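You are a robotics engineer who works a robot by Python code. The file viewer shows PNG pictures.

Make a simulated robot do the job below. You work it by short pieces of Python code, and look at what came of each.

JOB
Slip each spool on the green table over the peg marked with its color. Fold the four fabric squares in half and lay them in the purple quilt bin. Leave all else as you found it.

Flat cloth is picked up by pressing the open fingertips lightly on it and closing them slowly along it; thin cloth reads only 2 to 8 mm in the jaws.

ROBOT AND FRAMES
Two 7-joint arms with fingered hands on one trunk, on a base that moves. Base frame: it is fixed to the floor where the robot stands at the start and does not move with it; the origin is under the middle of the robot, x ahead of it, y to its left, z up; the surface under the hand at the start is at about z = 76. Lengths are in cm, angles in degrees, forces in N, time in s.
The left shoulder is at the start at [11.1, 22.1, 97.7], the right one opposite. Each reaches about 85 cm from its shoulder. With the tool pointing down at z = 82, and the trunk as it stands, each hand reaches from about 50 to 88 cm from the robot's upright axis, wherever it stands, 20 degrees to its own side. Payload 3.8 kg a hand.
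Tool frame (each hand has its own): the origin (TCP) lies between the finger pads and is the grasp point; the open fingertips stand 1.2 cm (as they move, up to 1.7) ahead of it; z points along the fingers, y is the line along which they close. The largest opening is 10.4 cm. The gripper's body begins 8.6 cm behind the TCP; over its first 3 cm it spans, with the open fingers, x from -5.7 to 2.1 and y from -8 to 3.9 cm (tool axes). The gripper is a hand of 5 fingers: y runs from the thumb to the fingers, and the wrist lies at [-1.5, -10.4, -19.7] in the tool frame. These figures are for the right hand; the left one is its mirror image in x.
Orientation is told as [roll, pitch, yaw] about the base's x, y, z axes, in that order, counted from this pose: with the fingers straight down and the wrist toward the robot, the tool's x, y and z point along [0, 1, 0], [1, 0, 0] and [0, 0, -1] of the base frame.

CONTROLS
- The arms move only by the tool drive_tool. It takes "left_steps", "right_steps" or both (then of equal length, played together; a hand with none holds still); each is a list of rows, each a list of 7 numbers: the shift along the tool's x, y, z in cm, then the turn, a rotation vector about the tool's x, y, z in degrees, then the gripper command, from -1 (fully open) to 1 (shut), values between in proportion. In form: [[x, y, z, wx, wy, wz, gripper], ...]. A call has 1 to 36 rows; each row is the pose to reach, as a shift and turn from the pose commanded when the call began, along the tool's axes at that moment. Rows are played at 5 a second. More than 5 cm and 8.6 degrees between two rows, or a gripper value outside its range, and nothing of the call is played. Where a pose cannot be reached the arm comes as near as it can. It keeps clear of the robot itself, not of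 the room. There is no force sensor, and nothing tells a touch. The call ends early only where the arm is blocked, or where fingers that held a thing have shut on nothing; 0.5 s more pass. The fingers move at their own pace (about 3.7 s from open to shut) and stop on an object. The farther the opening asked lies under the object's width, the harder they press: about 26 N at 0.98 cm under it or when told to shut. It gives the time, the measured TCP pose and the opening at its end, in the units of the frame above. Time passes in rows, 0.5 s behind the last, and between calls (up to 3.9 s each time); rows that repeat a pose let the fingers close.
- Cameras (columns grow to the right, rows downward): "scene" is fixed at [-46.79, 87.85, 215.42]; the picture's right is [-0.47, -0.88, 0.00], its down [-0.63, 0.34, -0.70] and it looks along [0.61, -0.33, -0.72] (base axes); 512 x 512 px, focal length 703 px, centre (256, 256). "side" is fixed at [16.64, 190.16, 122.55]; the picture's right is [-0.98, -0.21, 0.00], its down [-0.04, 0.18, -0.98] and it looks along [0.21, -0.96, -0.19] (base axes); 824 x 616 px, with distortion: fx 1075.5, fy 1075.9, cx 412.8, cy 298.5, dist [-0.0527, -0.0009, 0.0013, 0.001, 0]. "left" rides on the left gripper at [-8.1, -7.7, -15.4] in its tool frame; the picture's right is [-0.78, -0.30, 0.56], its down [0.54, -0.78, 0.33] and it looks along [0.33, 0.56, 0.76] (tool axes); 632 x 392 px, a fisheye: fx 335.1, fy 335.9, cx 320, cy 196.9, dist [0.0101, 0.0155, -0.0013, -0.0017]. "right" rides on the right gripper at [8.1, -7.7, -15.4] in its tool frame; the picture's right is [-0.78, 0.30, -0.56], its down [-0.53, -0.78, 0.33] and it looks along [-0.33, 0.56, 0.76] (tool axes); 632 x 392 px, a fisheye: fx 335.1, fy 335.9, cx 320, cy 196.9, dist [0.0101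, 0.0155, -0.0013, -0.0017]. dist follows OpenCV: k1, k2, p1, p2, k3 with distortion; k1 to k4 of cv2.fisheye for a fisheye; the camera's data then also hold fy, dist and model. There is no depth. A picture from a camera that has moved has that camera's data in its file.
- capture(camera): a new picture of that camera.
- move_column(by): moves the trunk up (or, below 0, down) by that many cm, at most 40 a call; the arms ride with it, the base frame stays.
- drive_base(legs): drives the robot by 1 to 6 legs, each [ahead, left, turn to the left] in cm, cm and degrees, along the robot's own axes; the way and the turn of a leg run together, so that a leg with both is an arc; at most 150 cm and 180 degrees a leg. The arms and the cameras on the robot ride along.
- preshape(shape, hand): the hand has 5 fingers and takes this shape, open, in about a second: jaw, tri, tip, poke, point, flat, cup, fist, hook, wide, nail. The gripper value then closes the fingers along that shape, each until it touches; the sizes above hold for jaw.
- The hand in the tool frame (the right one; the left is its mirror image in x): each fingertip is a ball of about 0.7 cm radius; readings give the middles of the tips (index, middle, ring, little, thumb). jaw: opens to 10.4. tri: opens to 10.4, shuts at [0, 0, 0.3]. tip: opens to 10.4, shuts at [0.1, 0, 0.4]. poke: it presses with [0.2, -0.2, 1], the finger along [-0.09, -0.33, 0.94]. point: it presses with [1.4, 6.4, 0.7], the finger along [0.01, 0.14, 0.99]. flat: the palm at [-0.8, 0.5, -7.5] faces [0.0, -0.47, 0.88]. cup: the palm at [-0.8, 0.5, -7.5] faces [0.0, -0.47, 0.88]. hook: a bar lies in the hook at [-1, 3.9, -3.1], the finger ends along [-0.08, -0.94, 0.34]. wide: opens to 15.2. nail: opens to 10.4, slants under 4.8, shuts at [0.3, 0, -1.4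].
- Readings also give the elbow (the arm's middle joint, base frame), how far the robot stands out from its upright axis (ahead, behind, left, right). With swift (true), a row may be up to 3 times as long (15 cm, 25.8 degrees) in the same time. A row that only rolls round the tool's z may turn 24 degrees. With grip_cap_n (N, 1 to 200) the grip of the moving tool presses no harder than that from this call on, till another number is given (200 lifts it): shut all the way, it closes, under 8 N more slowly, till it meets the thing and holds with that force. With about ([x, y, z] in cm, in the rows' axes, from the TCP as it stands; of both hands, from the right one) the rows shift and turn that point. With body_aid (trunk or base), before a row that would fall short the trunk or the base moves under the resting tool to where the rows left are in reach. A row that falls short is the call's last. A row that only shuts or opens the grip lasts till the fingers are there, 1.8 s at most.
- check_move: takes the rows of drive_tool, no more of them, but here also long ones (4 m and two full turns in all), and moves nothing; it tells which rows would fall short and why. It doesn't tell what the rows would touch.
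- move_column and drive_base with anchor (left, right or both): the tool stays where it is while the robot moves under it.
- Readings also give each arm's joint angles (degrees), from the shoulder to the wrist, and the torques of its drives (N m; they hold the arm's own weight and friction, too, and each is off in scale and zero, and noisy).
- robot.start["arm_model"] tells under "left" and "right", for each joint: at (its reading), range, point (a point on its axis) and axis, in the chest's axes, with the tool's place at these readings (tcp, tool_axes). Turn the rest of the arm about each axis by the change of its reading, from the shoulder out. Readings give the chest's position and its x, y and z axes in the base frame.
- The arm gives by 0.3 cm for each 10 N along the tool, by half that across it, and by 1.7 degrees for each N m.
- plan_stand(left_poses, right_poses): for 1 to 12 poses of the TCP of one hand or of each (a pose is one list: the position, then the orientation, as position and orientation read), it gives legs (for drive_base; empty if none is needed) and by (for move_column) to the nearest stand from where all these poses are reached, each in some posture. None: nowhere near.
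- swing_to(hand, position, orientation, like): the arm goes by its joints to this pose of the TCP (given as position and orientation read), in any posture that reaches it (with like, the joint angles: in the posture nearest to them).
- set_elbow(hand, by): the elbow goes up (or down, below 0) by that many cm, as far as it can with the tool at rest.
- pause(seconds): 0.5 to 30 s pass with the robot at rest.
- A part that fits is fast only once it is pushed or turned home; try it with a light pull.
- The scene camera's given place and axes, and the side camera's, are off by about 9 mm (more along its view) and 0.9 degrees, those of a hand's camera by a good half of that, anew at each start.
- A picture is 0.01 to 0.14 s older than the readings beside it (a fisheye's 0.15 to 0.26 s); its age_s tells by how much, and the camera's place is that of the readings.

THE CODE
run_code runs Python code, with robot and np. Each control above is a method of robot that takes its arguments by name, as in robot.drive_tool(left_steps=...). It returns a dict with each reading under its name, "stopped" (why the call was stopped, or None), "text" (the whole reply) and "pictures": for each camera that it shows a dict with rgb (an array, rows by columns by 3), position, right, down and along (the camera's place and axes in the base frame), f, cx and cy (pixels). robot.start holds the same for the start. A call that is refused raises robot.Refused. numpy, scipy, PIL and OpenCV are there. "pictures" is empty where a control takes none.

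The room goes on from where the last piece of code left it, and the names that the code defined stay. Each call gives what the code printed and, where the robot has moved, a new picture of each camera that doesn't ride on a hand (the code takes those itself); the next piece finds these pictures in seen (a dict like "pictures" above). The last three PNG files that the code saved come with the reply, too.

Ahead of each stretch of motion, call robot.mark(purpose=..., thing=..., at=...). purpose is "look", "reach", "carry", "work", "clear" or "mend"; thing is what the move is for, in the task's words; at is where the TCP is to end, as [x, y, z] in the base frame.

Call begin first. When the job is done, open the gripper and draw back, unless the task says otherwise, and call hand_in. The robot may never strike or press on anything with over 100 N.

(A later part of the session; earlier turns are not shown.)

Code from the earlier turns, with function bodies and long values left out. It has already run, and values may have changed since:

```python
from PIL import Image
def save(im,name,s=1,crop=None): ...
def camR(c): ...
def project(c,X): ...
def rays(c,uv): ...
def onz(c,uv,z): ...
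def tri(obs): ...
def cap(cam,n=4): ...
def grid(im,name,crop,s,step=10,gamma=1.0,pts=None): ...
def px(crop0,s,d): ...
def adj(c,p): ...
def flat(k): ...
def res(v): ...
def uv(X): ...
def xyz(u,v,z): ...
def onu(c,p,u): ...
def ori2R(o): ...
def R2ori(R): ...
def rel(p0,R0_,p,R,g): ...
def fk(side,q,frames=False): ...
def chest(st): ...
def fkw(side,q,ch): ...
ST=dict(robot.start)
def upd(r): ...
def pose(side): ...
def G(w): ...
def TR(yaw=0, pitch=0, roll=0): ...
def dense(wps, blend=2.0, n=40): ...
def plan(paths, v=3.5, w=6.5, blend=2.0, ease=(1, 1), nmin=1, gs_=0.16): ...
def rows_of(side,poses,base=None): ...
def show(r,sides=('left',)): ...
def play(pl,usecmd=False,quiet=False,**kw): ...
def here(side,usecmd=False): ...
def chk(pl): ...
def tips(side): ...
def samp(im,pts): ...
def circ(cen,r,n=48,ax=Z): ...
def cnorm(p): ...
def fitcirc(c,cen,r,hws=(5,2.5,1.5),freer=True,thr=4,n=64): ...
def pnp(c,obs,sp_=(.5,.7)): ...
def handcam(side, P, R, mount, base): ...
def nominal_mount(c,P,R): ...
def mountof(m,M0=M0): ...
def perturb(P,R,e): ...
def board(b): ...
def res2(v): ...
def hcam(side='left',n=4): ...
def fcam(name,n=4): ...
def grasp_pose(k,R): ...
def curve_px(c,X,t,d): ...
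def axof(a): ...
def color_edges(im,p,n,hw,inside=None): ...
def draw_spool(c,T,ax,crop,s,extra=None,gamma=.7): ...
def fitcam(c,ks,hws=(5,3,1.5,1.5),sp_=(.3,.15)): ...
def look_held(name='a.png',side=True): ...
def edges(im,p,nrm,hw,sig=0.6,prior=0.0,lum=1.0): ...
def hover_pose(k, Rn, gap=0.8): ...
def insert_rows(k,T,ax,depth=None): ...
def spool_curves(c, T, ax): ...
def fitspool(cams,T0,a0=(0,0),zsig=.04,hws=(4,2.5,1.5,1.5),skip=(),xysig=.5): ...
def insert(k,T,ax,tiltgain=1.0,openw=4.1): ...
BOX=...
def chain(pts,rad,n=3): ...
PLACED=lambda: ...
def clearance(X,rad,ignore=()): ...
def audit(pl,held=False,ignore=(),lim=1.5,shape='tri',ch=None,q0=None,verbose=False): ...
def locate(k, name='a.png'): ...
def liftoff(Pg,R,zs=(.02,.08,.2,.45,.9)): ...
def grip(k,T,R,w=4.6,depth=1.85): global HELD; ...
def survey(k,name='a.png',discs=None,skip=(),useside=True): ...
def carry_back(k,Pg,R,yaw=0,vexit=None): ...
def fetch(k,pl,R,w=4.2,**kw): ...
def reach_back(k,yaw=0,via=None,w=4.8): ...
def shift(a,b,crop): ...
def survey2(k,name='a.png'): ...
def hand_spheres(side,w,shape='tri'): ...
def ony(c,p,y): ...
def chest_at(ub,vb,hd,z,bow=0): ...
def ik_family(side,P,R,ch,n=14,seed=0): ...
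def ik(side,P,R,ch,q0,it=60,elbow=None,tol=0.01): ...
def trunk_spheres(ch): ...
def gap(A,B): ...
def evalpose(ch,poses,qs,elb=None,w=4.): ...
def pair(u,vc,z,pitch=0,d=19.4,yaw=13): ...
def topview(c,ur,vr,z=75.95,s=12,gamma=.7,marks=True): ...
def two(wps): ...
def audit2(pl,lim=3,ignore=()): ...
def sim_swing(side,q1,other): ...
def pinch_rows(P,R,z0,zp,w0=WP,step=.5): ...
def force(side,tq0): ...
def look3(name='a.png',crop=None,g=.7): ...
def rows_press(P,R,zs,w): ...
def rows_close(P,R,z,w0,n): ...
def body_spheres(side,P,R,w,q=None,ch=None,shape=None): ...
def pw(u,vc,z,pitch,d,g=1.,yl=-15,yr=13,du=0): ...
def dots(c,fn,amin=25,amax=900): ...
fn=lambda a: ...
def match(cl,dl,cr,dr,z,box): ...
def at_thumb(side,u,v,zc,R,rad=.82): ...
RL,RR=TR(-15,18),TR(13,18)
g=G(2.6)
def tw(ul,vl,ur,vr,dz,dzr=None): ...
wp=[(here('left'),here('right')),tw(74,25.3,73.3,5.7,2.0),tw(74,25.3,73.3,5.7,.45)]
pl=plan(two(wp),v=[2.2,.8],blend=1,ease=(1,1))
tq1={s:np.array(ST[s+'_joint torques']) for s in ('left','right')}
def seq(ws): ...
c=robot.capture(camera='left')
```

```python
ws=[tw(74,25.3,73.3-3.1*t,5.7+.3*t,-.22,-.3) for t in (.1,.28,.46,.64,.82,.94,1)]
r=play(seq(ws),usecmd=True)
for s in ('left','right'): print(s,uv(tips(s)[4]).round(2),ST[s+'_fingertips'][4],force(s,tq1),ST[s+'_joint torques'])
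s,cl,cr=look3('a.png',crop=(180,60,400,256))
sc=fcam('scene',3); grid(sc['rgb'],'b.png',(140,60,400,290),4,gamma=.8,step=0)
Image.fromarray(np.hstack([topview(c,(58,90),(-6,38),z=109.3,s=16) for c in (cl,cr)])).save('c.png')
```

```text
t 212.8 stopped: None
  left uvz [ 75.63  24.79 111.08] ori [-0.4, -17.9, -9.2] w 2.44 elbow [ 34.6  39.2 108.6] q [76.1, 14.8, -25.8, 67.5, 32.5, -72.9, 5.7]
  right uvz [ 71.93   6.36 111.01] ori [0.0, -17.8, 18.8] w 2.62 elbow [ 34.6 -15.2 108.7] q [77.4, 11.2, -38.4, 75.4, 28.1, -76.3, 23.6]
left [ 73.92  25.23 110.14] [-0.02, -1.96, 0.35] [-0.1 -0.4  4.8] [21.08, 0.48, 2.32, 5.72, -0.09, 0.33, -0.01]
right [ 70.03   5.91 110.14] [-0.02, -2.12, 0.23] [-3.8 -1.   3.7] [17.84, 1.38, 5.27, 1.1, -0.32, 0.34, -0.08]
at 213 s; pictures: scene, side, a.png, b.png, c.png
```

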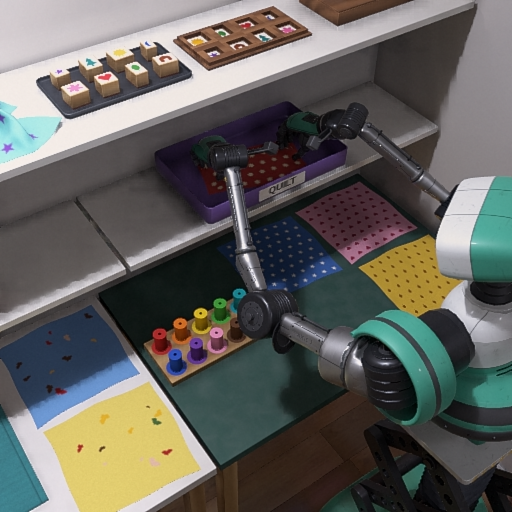

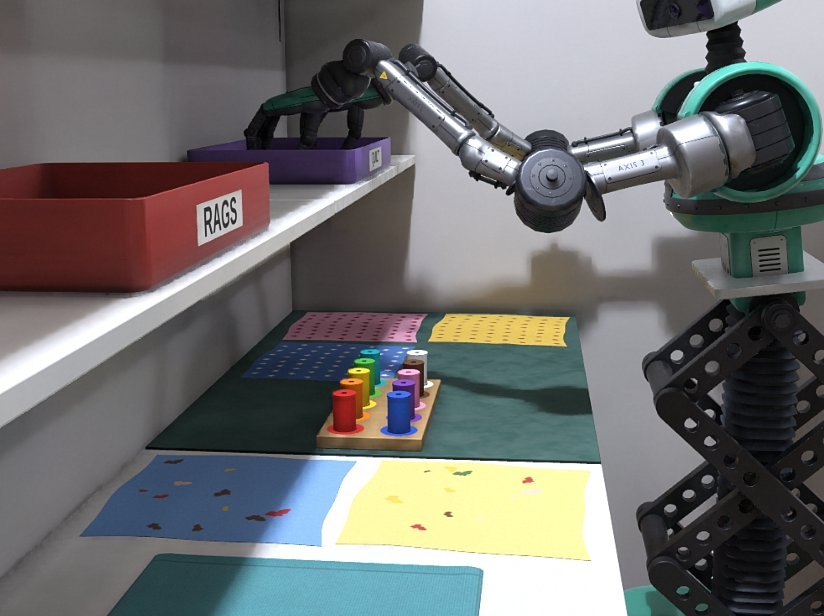

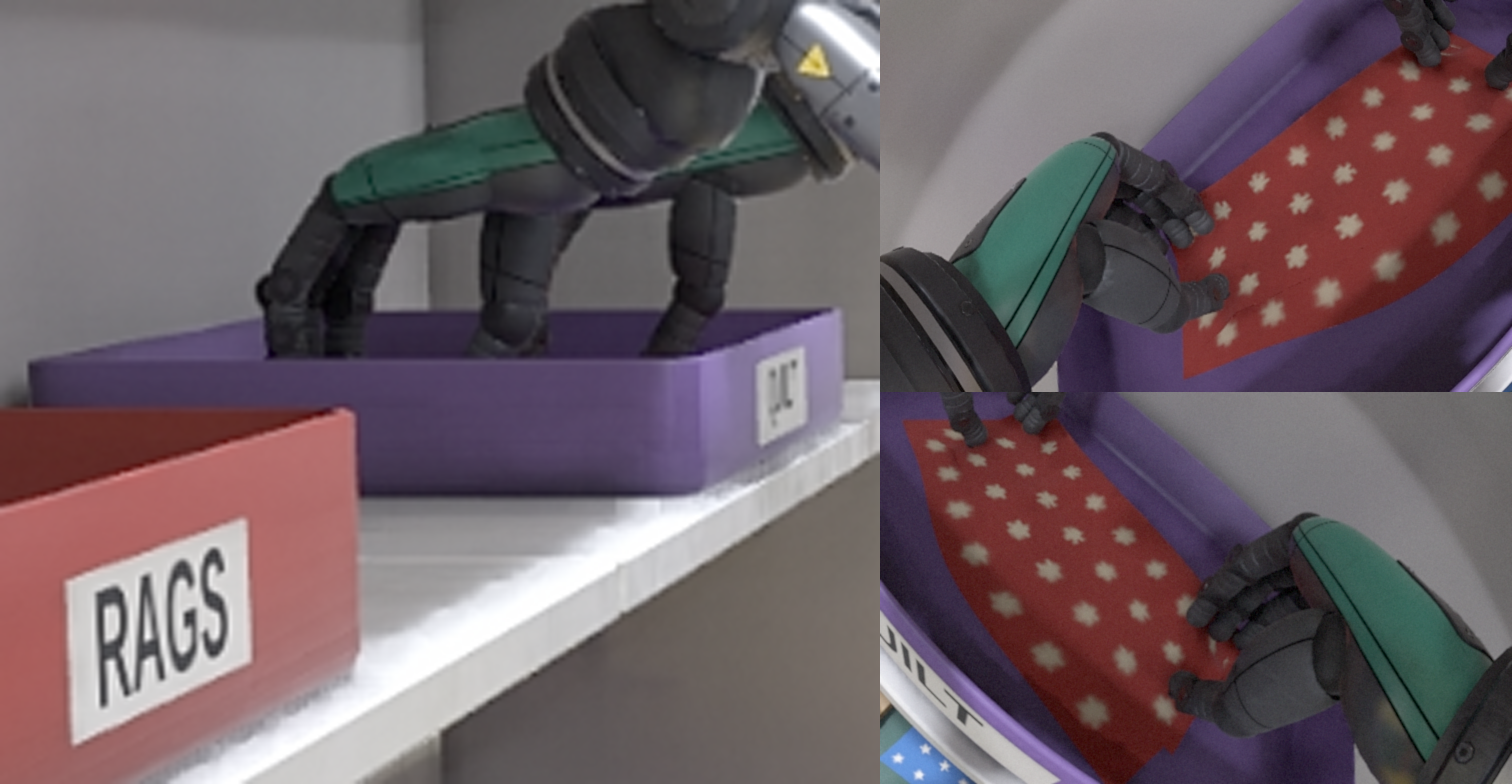

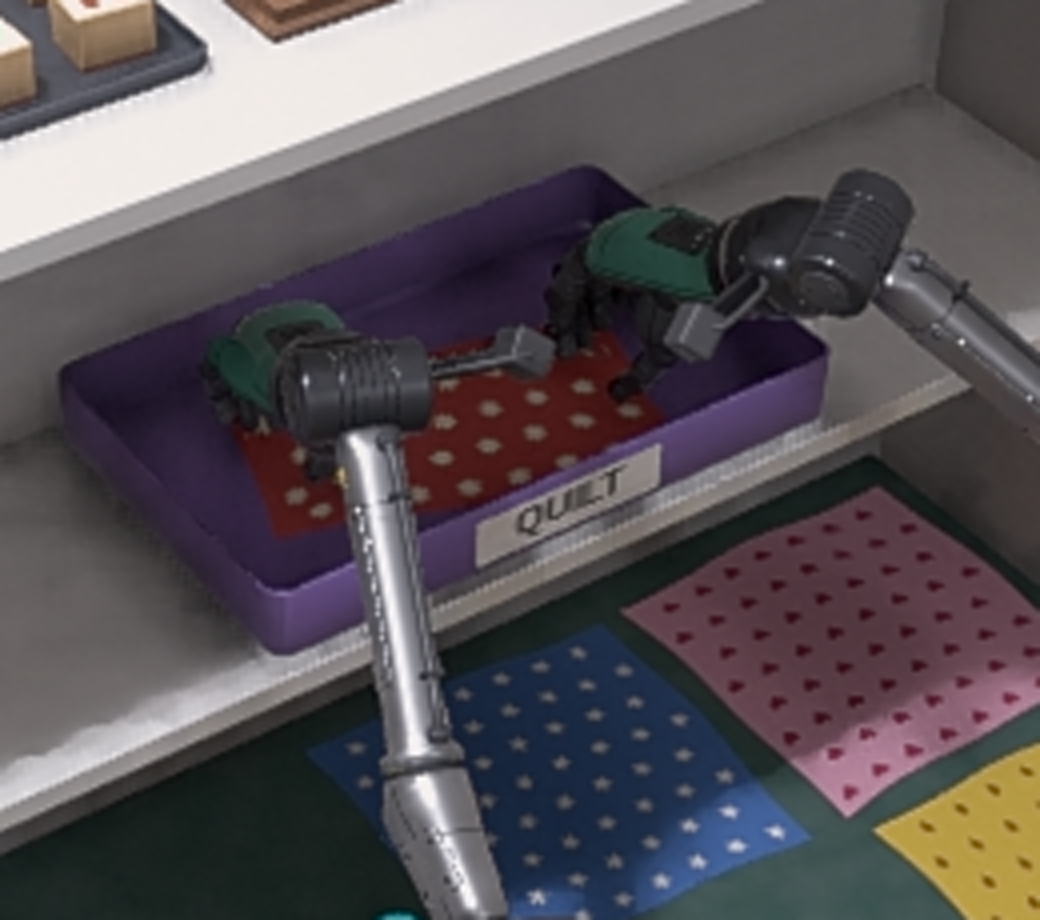

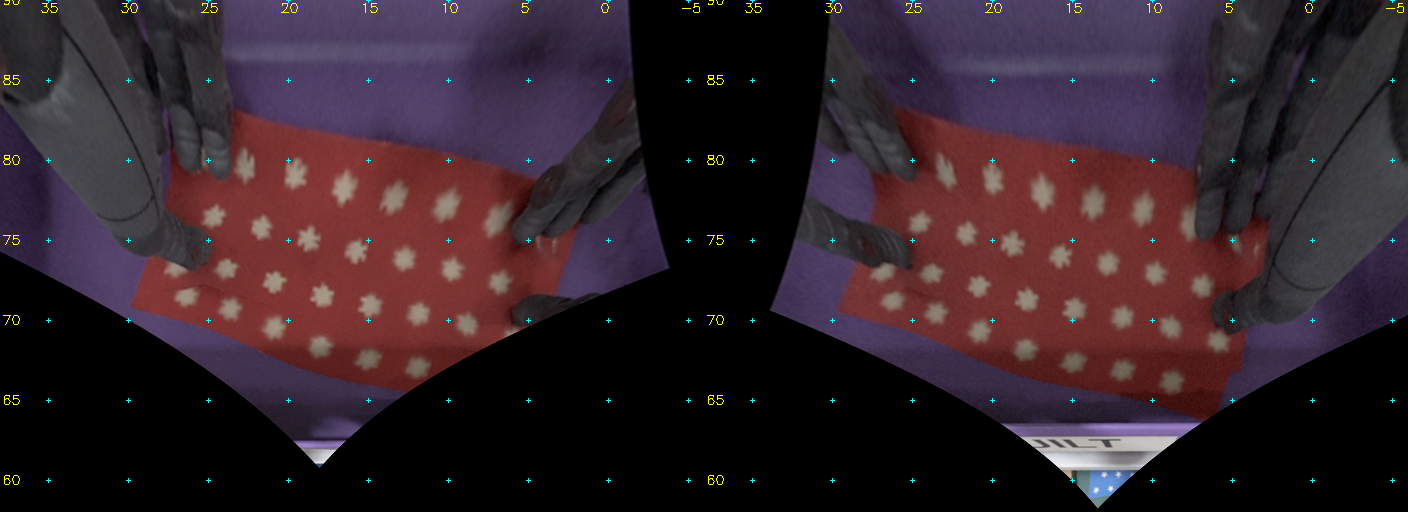

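```python
cl=hcam('left',6); cr=hcam('right',6); sc=fcam('scene',8)
dl=dots(cl,fn); dr=dots(cr,fn)
M=match(cl,dl,cr,dr,109.8,(60,86,-3,34))
for m in M[np.lexsort((M[:,1],np.round((M[:,0]-.16*(M[:,1]-25)-70.9)/3.2)))]: print(m.round(2))
for p in (2,5,8,12):
    t={'left':[(xyz(80.1,24.5,110.6),TR(-18,p),G(3))],'right':[(xyz(77.3,7.0,110.6),TR(8,p),G(3))]}
    print('pitch',p); audit2(t,4)
grid(cl['rgb'],'a.png',(270,0,632,392),3,gamma=.8,step=10)
grid(cr['rgb'],'b.png',(0,0,380,392),3,gamma=.8,step=10)
print(BOX)
```

```text
[ 70.36  11.8  109.17   1.2 ]
[ 70.72  14.95 109.38   1.5 ]
[ 69.54  20.86 109.19   0.4 ]
[ 71.28  26.37 109.29   2.4 ]
[ 73.05   9.82 109.26   1.5 ]
[ 73.69  12.77 109.26   1.5 ]
[ 74.22  15.76 109.21   1.5 ]
[ 71.45  17.86 109.2    1.4 ]
[ 72.31  20.89 109.22   1.4 ]
[ 77.48  16.68 109.74   1.9 ]
[ 74.84  18.75 109.36   1.6 ]
[ 75.65  21.69 109.24   1.7 ]
[ 78.17  19.61 109.83   2.  ]
pitch 2
1 rows; ik err 1.9 {'l:shelf': (0.8, 0), 'l:back': (1.0, 0), 'l:binB': (0.5, 0), 'l:binfloor': (0.5, 0), 'r:shelf': (0.8, 0), 'r:binB': (3.5, 0), 'r:binfloor': (0.5, 0), 'arms': (1.0, 0)}
   left q min [ 99.   3. -30.  22.  38. -68.  -8.] max [ 99.   3. -30.  22.  38. -68.  -8.] elbow end [ 36.  33. 120.]
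   right q min [103.  -9. -38.  15.  33. -68.  11.] max [103.  -9. -38.  15.  33. -68.  11.] elbow end [ 35.  -5. 122.]
pitch 5
1 rows; ik err 1.2 {'l:shelf': (0.7, 0), 'l:back': (1.3, 0), 'l:binB': (0.7, 0), 'l:binfloor': (0.4, 0), 'r:shelf': (0.7, 0), 'r:binB': (3.7, 0), 'r:binfloor': (0.4, 0), 'arms': (1.4, 0)}
   left q min [ 98.   3. -29.  22.  37. -67.  -9.] max [ 98.   3. -29.  22.  37. -67.  -9.] elbow end [ 36.  33. 119.]
   right q min [103. -10. -37.  14.  33. -66.  11.] max [103. -10. -37.  14.  33. -66.  11.] elbow end [ 35.  -5. 122.]
pitch 8
1 rows; ik err 0.2 {'l:shelf': (0.6, 0), 'l:back': (1.5, 0), 'l:binB': (1.0, 0), 'l:binfloor': (0.3, 0), 'r:shelf': (0.6, 0), 'r:binfloor': (0.3, 0), 'arms': (1.8, 0)}
   left q min [103.   0. -27.  11.  38. -61. -14.] max [103.   0. -27.  11.  38. -61. -14.] elbow end [ 36.  32. 122.]
   right q min [ 95.  -4. -39.  32.  30. -70.  16.] max [ 95.  -4. -39.  32.  30. -70.  16.] elbow end [ 36.  -7. 118.]
pitch 12
1 rows; ik err 0.0 {'l:shelf': (0.4, 0), 'l:back': (1.8, 0), 'l:binB': (1.2, 0), 'l:binfloor': (0.1, 0), 'r:shelf': (0.4, 0), 'r:binfloor': (0.1, 0), 'arms': (2.2, 0)}
   left q min [ 93.   5. -27.  32.  36. -65.  -8.] max [ 93.   5. -27.  32.  36. -65.  -8.] elbow end [ 36.  34. 117.]
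   right q min [ 90.  -0. -39.  43.  28. -70.  20.] max [ 90.  -0. -39.  43.  28. -70.  20.] elbow end [ 36.  -9. 115.]
{'shelf': ((60.9, 87.5), (-34, 130), (106.9, 108.7)), 'upper': ((58.3, 87.5), (-34, 130), (141.5, 144)), 'table': ((27.6, 87.5), (-34, 130), (72, 75.78)), 'back': ((87.4, 99), (-60, 130), (0, 200)), 'wall': ((-100, 99), (-50, -34.0), (0, 250)), 'board': ((50.6, 64.6), (25, 54.2), (75, 77.6)), 'binF': ((61.9, 62.4), (-4.4, 35.4), (108.7, 113.7)), 'binB': ((86.3, 86.9), (-4.4, 35.4), (108.7, 113.7)), 'binL': ((61.9, 86.9), (34.9, 35.4), (108.7, 113.7)), 'binR': ((61.9, 86.9), (-4.4, -3.9), (108.7, 113.7)), 'binfloor': ((61.9, 86.9), (-4.4, 35.4), (108.7, 109.0)), 'bracket': ((61, 87.5), (51.5, 53.5), (106.3, 107))}
at 213 s; pictures: a.png, b.png
```

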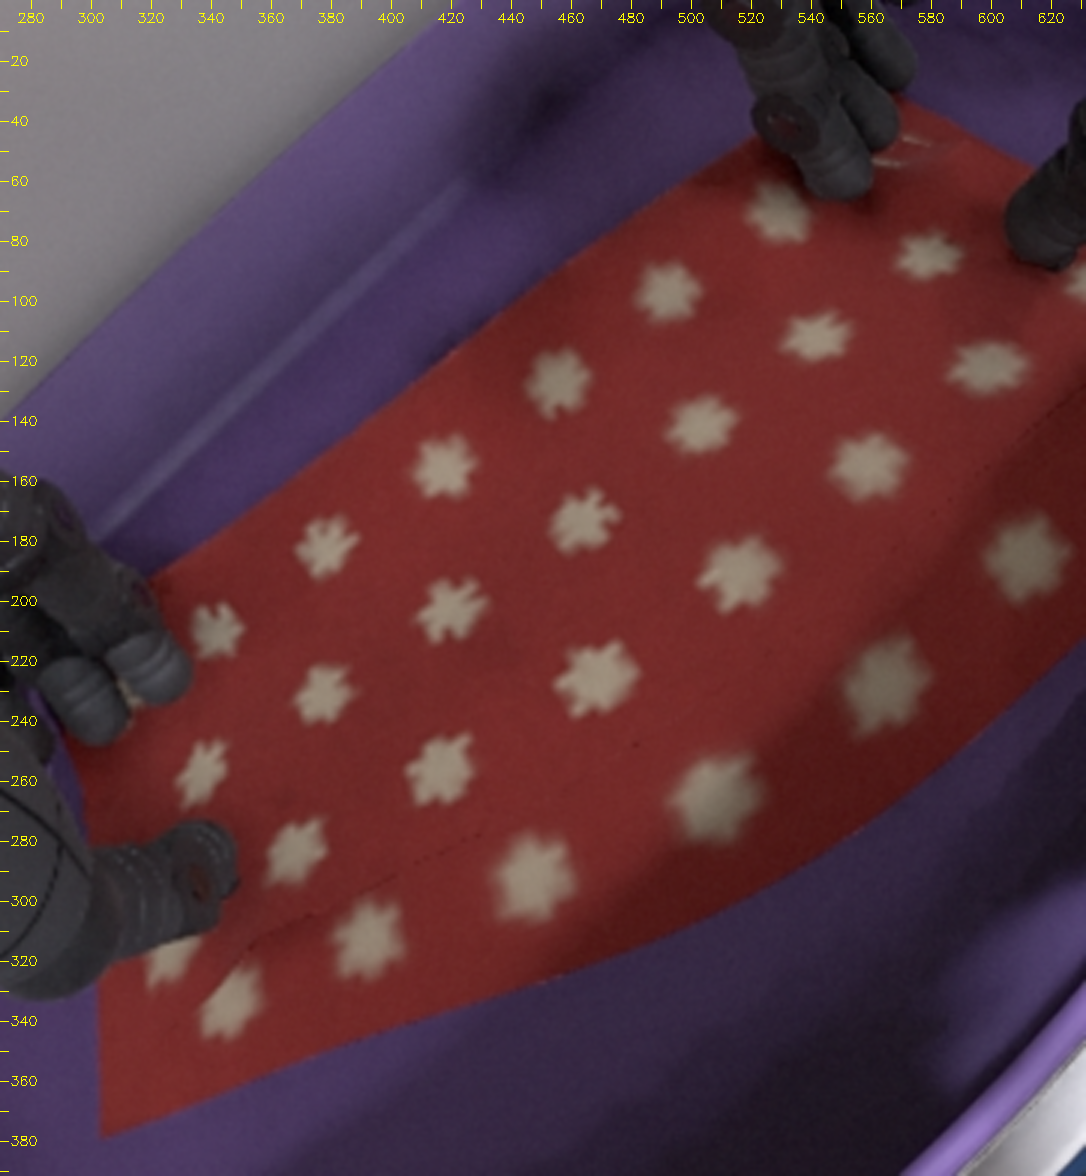

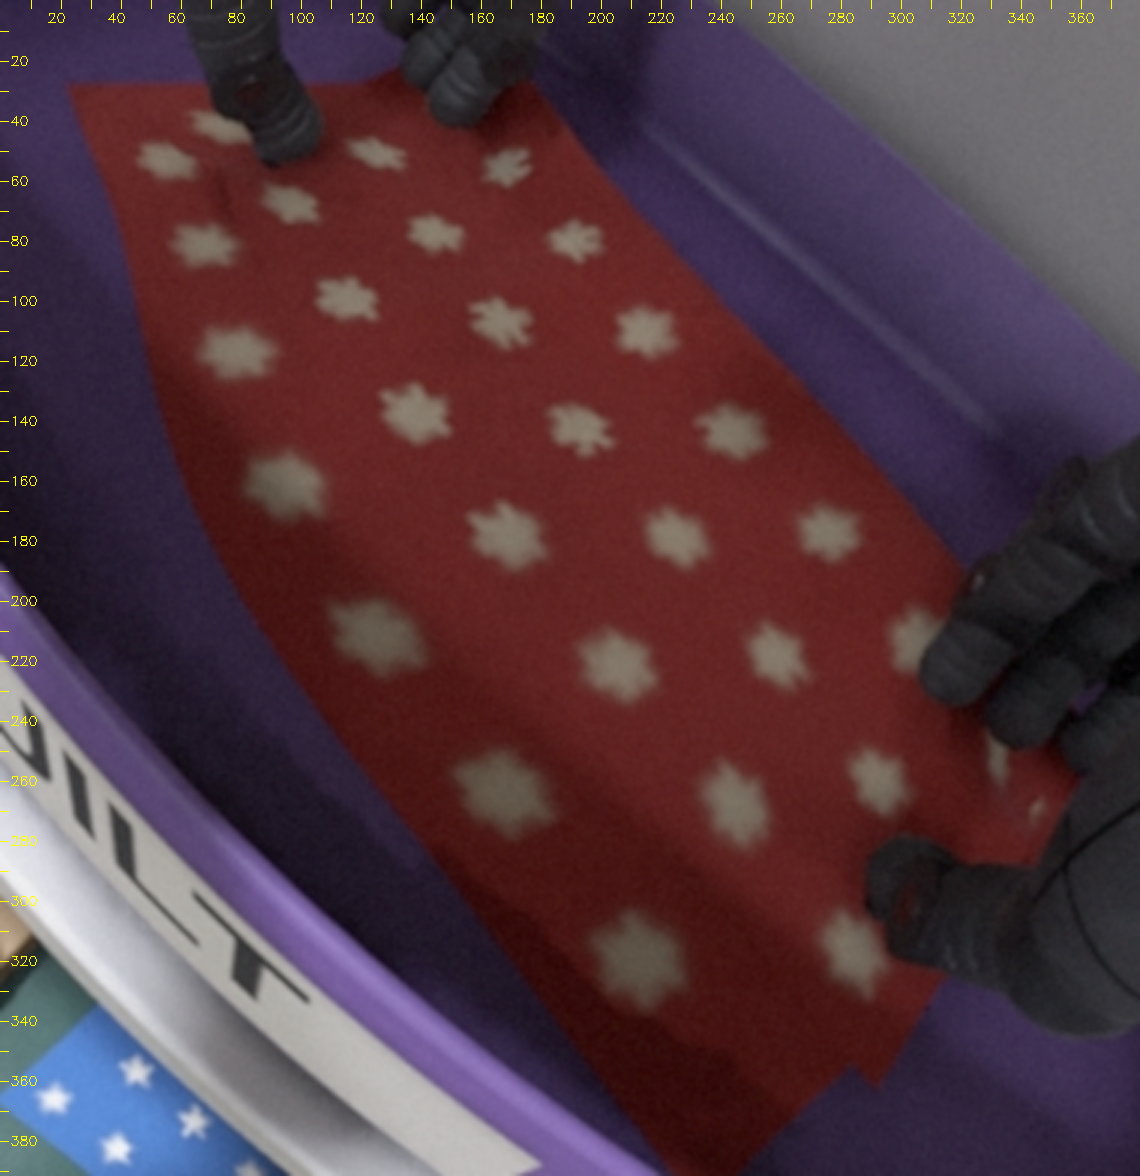

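```python
robot.mark(purpose='mend',thing='red fabric square',at=list(map(float,xyz(77,24.6,113.6))))
ws=[tw(74-3.2*t,25.3+.2*t,70.2,6.0,-.15,-.3) for t in (.12,.35,.6,.85,1)]
a=seq(ws)
up=tw(70.8,25.5,70.2,6.0,1.6)
over=((xyz(76.2,24.8,114.0),TR(-14,9),G(3.4)),(xyz(76.2,6.4,114.0),TR(13,9),G(3.4)))
b=plan(two([ws[-1],up,over]),v=[.9,1.6],blend=1,ease=(1,1))
pl={k:a[k]+b[k] for k in a}
audit2(pl,3)
r=play(pl,usecmd=True)
cl=hcam('left',6); cr=hcam('right',6); sc=fcam('scene',8)
dl=dots(cl,fn); dr=dots(cr,fn)
M=match(cl,dl,cr,dr,109.8,(60,86,-3,34))
for m in M[np.lexsort((M[:,1],np.round((M[:,0]-66)/3.2)))]: print(m.round(2))
look3('a.png',crop=(180,60,400,256))
grid(sc['rgb'],'b.png',(180,120,320,210),10,gamma=.6,step=5)
Image.fromarray(np.hstack([topview(c,(58,90),(-6,38),z=109.3,s=16) for c in (cl,cr)])).save('c.png')
```

```text
11 rows; ik err 0.0 {'l:shelf': (0.6, 0), 'l:binfloor': (0.3, 0), 'r:shelf': (0.4, 4), 'r:binfloor': (0.1, 4), 'arms': (2.7, 10)}
   left q min [ 71.   9. -28.  49.  32. -80.   3.] max [ 90.  18. -25.  79.  33. -73.   9.] elbow end [ 36.  36. 115.]
   right q min [ 77.  -1. -39.  38.  28. -77.  12.] max [ 96.  11. -37.  75.  34. -73.  23.] elbow end [ 36.  -9. 118.]
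t 215.5 stopped: None
  left uvz [ 76.18  24.74 114.  ] ori [-0.3, -8.9, -8.2] w 3.3 elbow [ 36.   36.3 115.2] q [89.7, 9.2, -27.2, 48.7, 33.2, -79.0, 2.5]
  right uvz [ 76.16   6.49 114.09] ori [0.5, -8.9, 18.8] w 3.47 elbow [ 35.7  -9.1 118. ] q [95.8, -0.8, -36.5, 38.8, 33.7, -74.0, 11.8]
[ 69.14   8.62 109.34   1.4 ]
[ 69.29  11.67 109.28   1.5 ]
[ 69.29  14.75 109.26   1.5 ]
[ 69.38  17.8  109.25   1.4 ]
[ 69.7   20.93 109.27   1.4 ]
[ 70.05  24.06 109.14   1.  ]
[ 71.97   7.09 109.41   1.6 ]
[ 72.36  10.11 109.3    1.6 ]
[ 72.5   13.13 109.3    1.6 ]
[ 72.49  16.18 109.26   1.6 ]
[ 72.62  19.23 109.4    1.5 ]
[ 72.95  22.28 109.25   1.5 ]
[ 73.15  25.29 109.21   1.4 ]
[ 74.96   8.38 110.14   1.6 ]
[ 75.52  11.39 109.85   1.7 ]
[ 75.68  14.49 109.67   1.7 ]
[ 75.61  17.61 109.83   1.6 ]
[ 75.81  20.62 109.95   1.7 ]
[ 76.03  23.68 109.71   1.6 ]
at 215 s; pictures: scene, side, a.png, b.png, c.png
```

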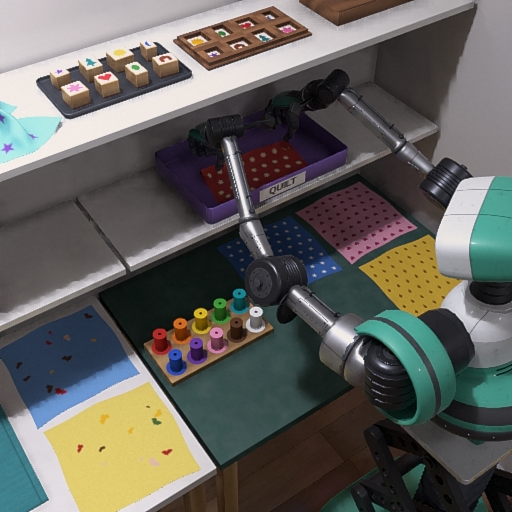

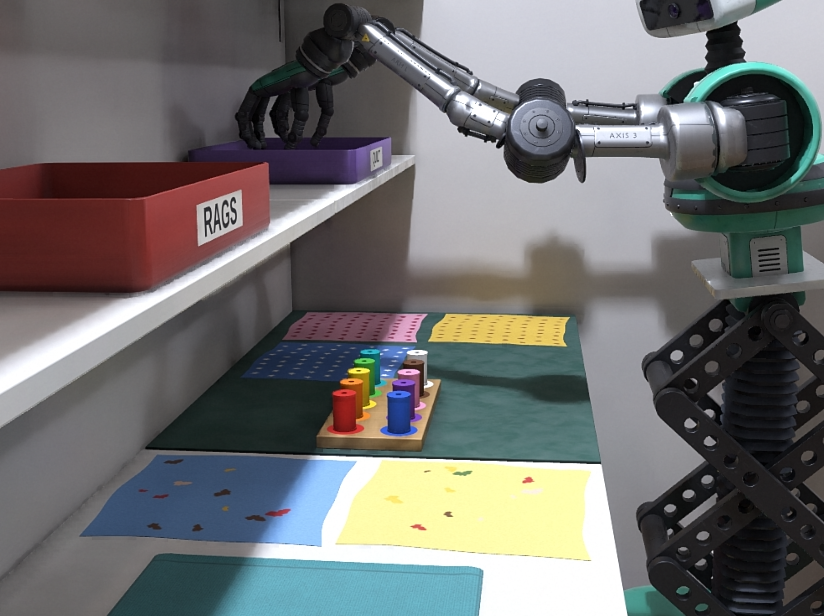

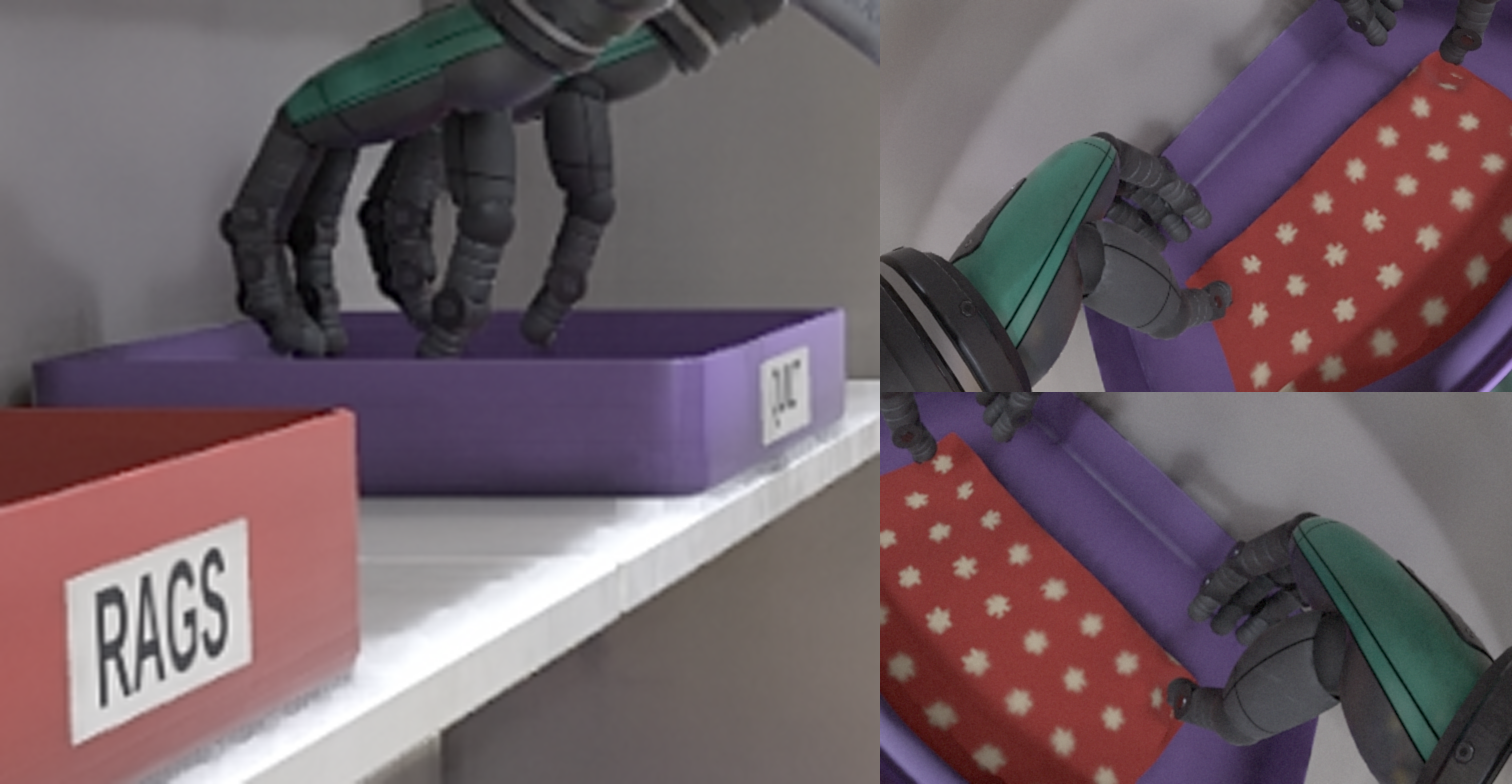

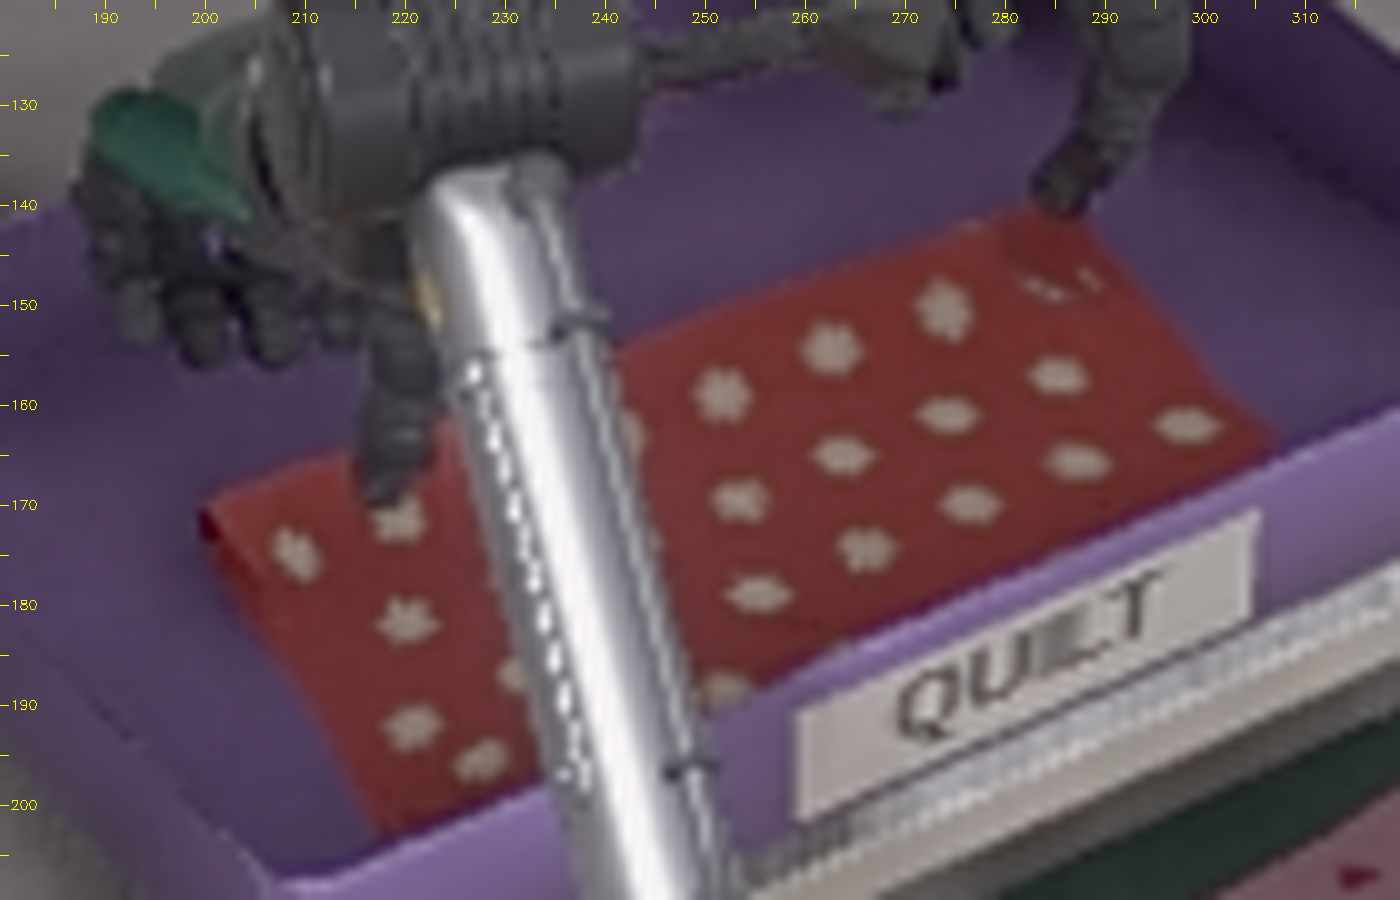

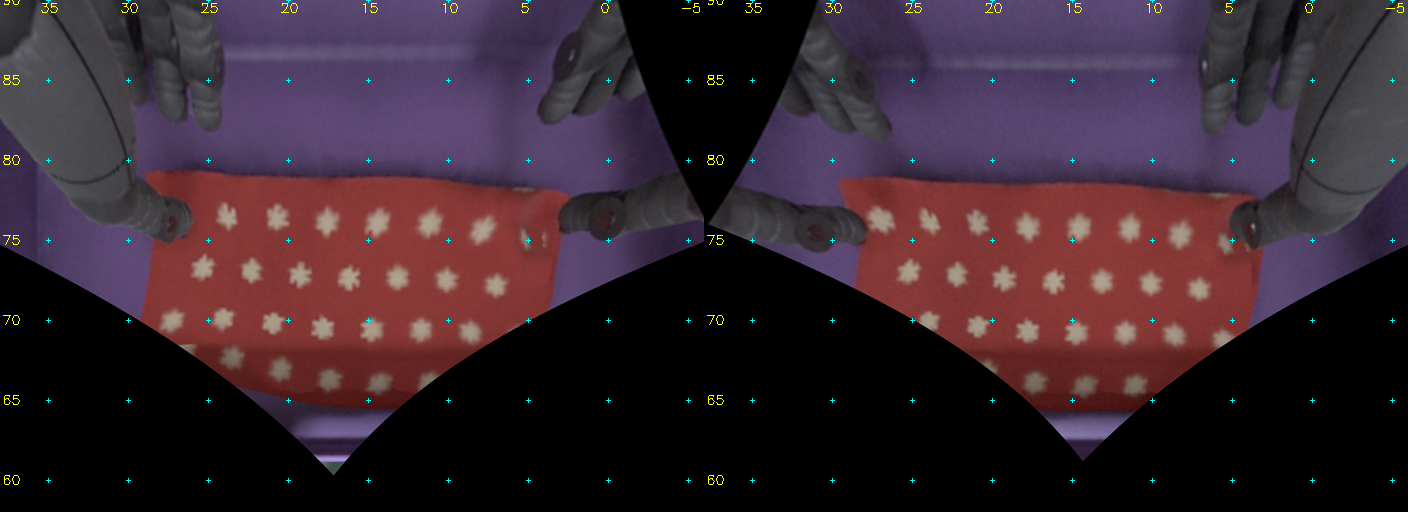

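```python
print({k:v for k,v in ST.items() if 'stand' in k or 'base' in k or 'chest' in k or 'column' in k or 'out' in k})
for p in (0,2,4):
  for u in (75.5,76.5):
    t={'left':[(xyz(u,25.8,110.7),TR(-14,p),G(5))],'right':[(xyz(u,7.3,110.7),TR(13,p),G(5))]}
    print('pitch',p,u); audit2(t,2.5)
```

```text
{'stands out': [80.0, 35.0, 32.0, 32.0], 'chest position': [1.6, 11.32, 116.75], 'chest axes': [[0.9876, 0.0962, -0.1241], [-0.0969, 0.9953, 0.0], [0.1235, 0.012, 0.9923]], "left joints allow a turn about the tool's z of": [30.0, -60.0], "right joints allow a turn about the tool's z of": [40.0, -20.0], 'left hand out of reach, approached as far as the arm can': 'row 1'}
pitch 0 75.5
1 rows; ik err 0.1 {'l:shelf': (0.9, 0), 'l:binfloor': (0.6, 0), 'r:shelf': (0.9, 0), 'r:binfloor': (0.6, 0), 'arms': (1.6, 0)}
   left q min [ 93.   7. -28.  37.  34. -82.  -1.] max [ 93.   7. -28.  37.  34. -82.  -1.] elbow end [ 36.  35. 117.]
   right q min [106. -11. -36.  11.  36. -70.   4.] max [106. -11. -36.  11.  36. -70.   4.] elbow end [ 34.  -4. 123.]
pitch 0 76.5
1 rows; ik err 0.9 {'l:shelf': (0.9, 0), 'l:binfloor': (0.6, 0), 'r:shelf': (0.9, 0), 'r:binfloor': (0.6, 0), 'arms': (1.6, 0)}
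   left q min [ 97.   4. -29.  28.  34. -78.  -3.] max [ 97.   4. -29.  28.  34. -78.  -3.] elbow end [ 36.  34. 119.]
   right q min [102.  -8. -36.  20.  35. -71.   7.] max [102.  -8. -36.  20.  35. -71.   7.] elbow end [ 35.  -6. 121.]
pitch 2 75.5
1 rows; ik err 0.0 {'l:shelf': (0.8, 0), 'l:binfloor': (0.5, 0), 'r:shelf': (0.8, 0), 'r:binfloor': (0.5, 0), 'arms': (1.9, 0)}
   left q min [ 90.   8. -28.  43.  34. -81.   1.] max [ 90.   8. -28.  43.  34. -81.   1.] elbow end [ 36.  36. 116.]
   right q min [ 99.  -6. -37.  26.  35. -74.   9.] max [ 99.  -6. -37.  26.  35. -74.   9.] elbow end [ 35.  -7. 120.]
pitch 2 76.5
1 rows; ik err 0.3 {'l:shelf': (0.8, 0), 'l:binfloor': (0.5, 0), 'r:shelf': (0.8, 0), 'r:binfloor': (0.5, 0), 'arms': (1.9, 0)}
   left q min [ 94.   6. -28.  36.  34. -78.  -2.] max [ 94.   6. -28.  36.  34. -78.  -2.] elbow end [ 36.  35. 117.]
   right q min [105. -10. -36.  11.  36. -67.   4.] max [105. -10. -36.  11.  36. -67.   4.] elbow end [ 34.  -4. 123.]
pitch 4 75.5
1 rows; ik err 0.0 {'l:shelf': (0.7, 0), 'l:binfloor': (0.4, 0), 'r:shelf': (0.7, 0), 'r:binfloor': (0.4, 0), 'arms': (2.2, 0)}
   left q min [ 88.  10. -28.  47.  34. -81.   2.] max [ 88.  10. -28.  47.  34. -81.   2.] elbow end [ 36.  36. 114.]
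   right q min [ 95.  -3. -37.  34.  34. -75.  11.] max [ 95.  -3. -37.  34.  34. -75.  11.] elbow end [ 36.  -8. 118.]
pitch 4 76.5
1 rows; ik err 0.0 {'l:shelf': (0.7, 0), 'l:binfloor': (0.4, 0), 'r:shelf': (0.7, 0), 'r:binfloor': (0.4, 0), 'arms': (2.2, 0)}
   left q min [ 91.   8. -28.  41.  34. -78.  -0.] max [ 91.   8. -28.  41.  34. -78.  -0.] elbow end [ 36.  36. 116.]
   right q min [100.  -7. -37.  23.  35. -70.   8.] max [100.  -7. -37.  23.  35. -70.   8.] elbow end [ 35.  -6. 120.]
at 215 s; pictures: none, as the robot has not moved
```

```python
g=G(5.5)
def sw(du,z,p=3.5): return ((xyz(76.7-du,25.6,z),TR(-14,p),g),(xyz(76.1-du,7.0,z),TR(13,p),g))
wp=[(here('left'),here('right')),sw(0,112.2,4.5),sw(0,110.8),sw(2.2,110.8)]
pl=plan(two(wp),v=[.55,.6,.45],blend=.3,ease=(1,0))
audit2(pl,2.5); print(chk(pl))
for a in pl['right']: print(uv(a[0]).round(1),round(10.4*(1-a[2])/2,1))
```

```text
12 rows; ik err 0.0 {'l:shelf': (0.8, 7), 'l:binfloor': (0.5, 7), 'r:shelf': (0.8, 7), 'r:binfloor': (0.5, 7), 'arms': (2.2, 6)}
   left q min [ 87.   7. -28.  38.  33. -84.  -1.] max [ 93.  10. -27.  52.  34. -78.   3.] elbow end [ 36.  37. 114.]
   right q min [ 92.  -5. -38.  27.  34. -80.   9.] max [ 99.   0. -37.  45.  35. -72.  14.] elbow end [ 36. -10. 116.]
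every row is in reach
[ 76.1   6.5 113.9] 3.7
[ 76.1   6.7 113.4] 4.2
[ 76.1   6.8 112.9] 4.7
[ 76.1   6.9 112.4] 5.2
[ 76.1   7.  111.9] 5.5
[ 76.1   7.  111.4] 5.5
[ 76.    7.  110.8] 5.5
[ 75.6   7.  110.8] 5.5
[ 75.2   7.  110.8] 5.5
[ 74.7   7.  110.8] 5.5
[ 74.3   7.  110.8] 5.5
[ 73.9   7.  110.8] 5.5
at 215 s; pictures: scene, side
```

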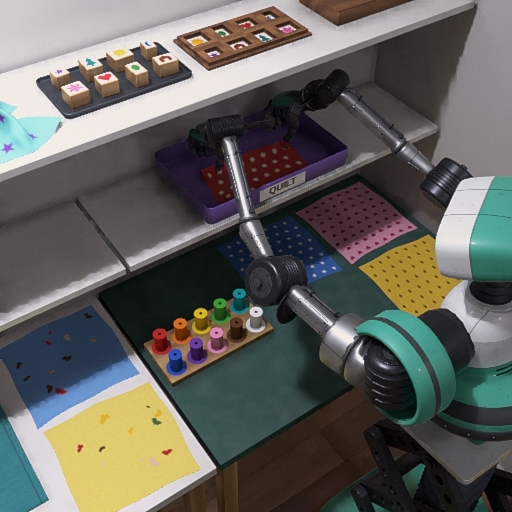

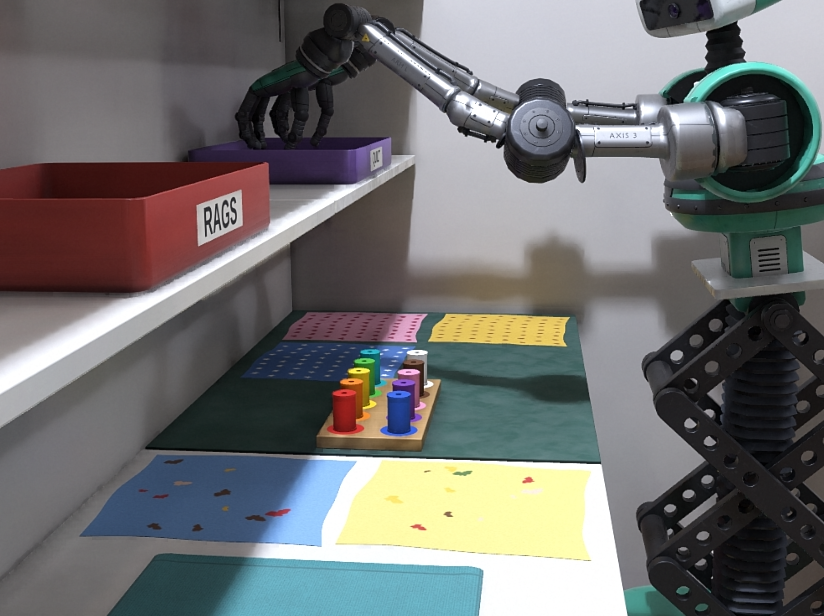

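```python
robot.mark(purpose='mend',thing='red fabric square',at=list(map(float,pl['right'][-1][0])))
r=play(pl)
def binlook(z=109.8,pr=True):
    global cl,cr,sc
    s,cl,cr=look3('a.png',crop=(180,60,400,256)); sc=fcam('scene',6)
    if pr:
        M=match(cl,dots(cl,fn),cr,dots(cr,fn),z,(60,86,-3,34))
        for m in M[np.lexsort((M[:,0],np.round(M[:,1]/6.2)))]: print(m.round(2))
    grid(sc['rgb'],'b.png',(180,120,320,210),10,gamma=.6,step=5)
    Image.fromarray(np.hstack([topview(c,(58,90),(-6,38),z=109.3,s=16) for c in (cl,cr)])).save('c.png')
binlook()
for s in ('left','right'): print(uv(tips(s)).round(2))
```

```text
t 218.3 stopped: None
  left uvz [ 74.52  25.71 110.84] ori [0.0, -3.5, -8.0] w 5.31 elbow [ 35.9  36.9 113.6] q [86.5, 10.5, -27.5, 51.7, 33.4, -83.6, 2.9]
  right uvz [ 73.91   6.9  110.82] ori [-0.5, -3.5, 19.1] w 5.38 elbow [ 35.8 -11.2 117.4] q [95.6, 4.3, -50.9, 44.7, 45.9, -76.6, 17.7]
[ 69.02   5.09 108.57   1.9 ]
[ 69.18   8.37 108.81   1.2 ]
[ 72.31   6.83 108.59   1.6 ]
[ 75.03   8.24 109.83   1.  ]
[ 69.2   14.69 108.84   1.1 ]
[ 69.26  11.53 108.82   1.2 ]
[ 72.48   9.98 108.78   1.2 ]
[ 72.52  13.1  108.84   1.1 ]
[ 75.56  11.38 109.6    1.  ]
[ 75.75  14.56 109.12   1.1 ]
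[ 69.22  17.79 108.86   1.1 ]
[ 69.49  20.96 108.97   0.9 ]
[ 72.45  16.21 108.82   1.1 ]
[ 72.51  19.31 108.98   1.  ]
[ 75.63  17.72 109.26   1.  ]
[ 75.74  20.76 109.39   1.  ]
[ 69.55  27.44 108.73   0.3 ]
[ 69.71  24.12 108.91   0.9 ]
[ 72.78  22.42 108.84   0.9 ]
[ 72.9   25.52 108.82   1.  ]
[ 75.87  23.92 109.09   1.1 ]
[ 76.08  26.87 109.01   0.9 ]
[[ 77.66  24.34 110.71]
 [ 78.06  25.92 110.69]
 [ 78.57  27.53 111.04]
 [ 79.06  29.   112.26]
 [ 71.12  26.5  110.32]]
[[ 77.02   8.25 110.59]
 [ 77.55   6.64 110.61]
 [ 77.95   5.   111.08]
 [ 78.35   3.54 112.33]
 [ 70.53   6.12 110.31]]
at 218 s; pictures: scene, side, a.png, b.png, c.png
```

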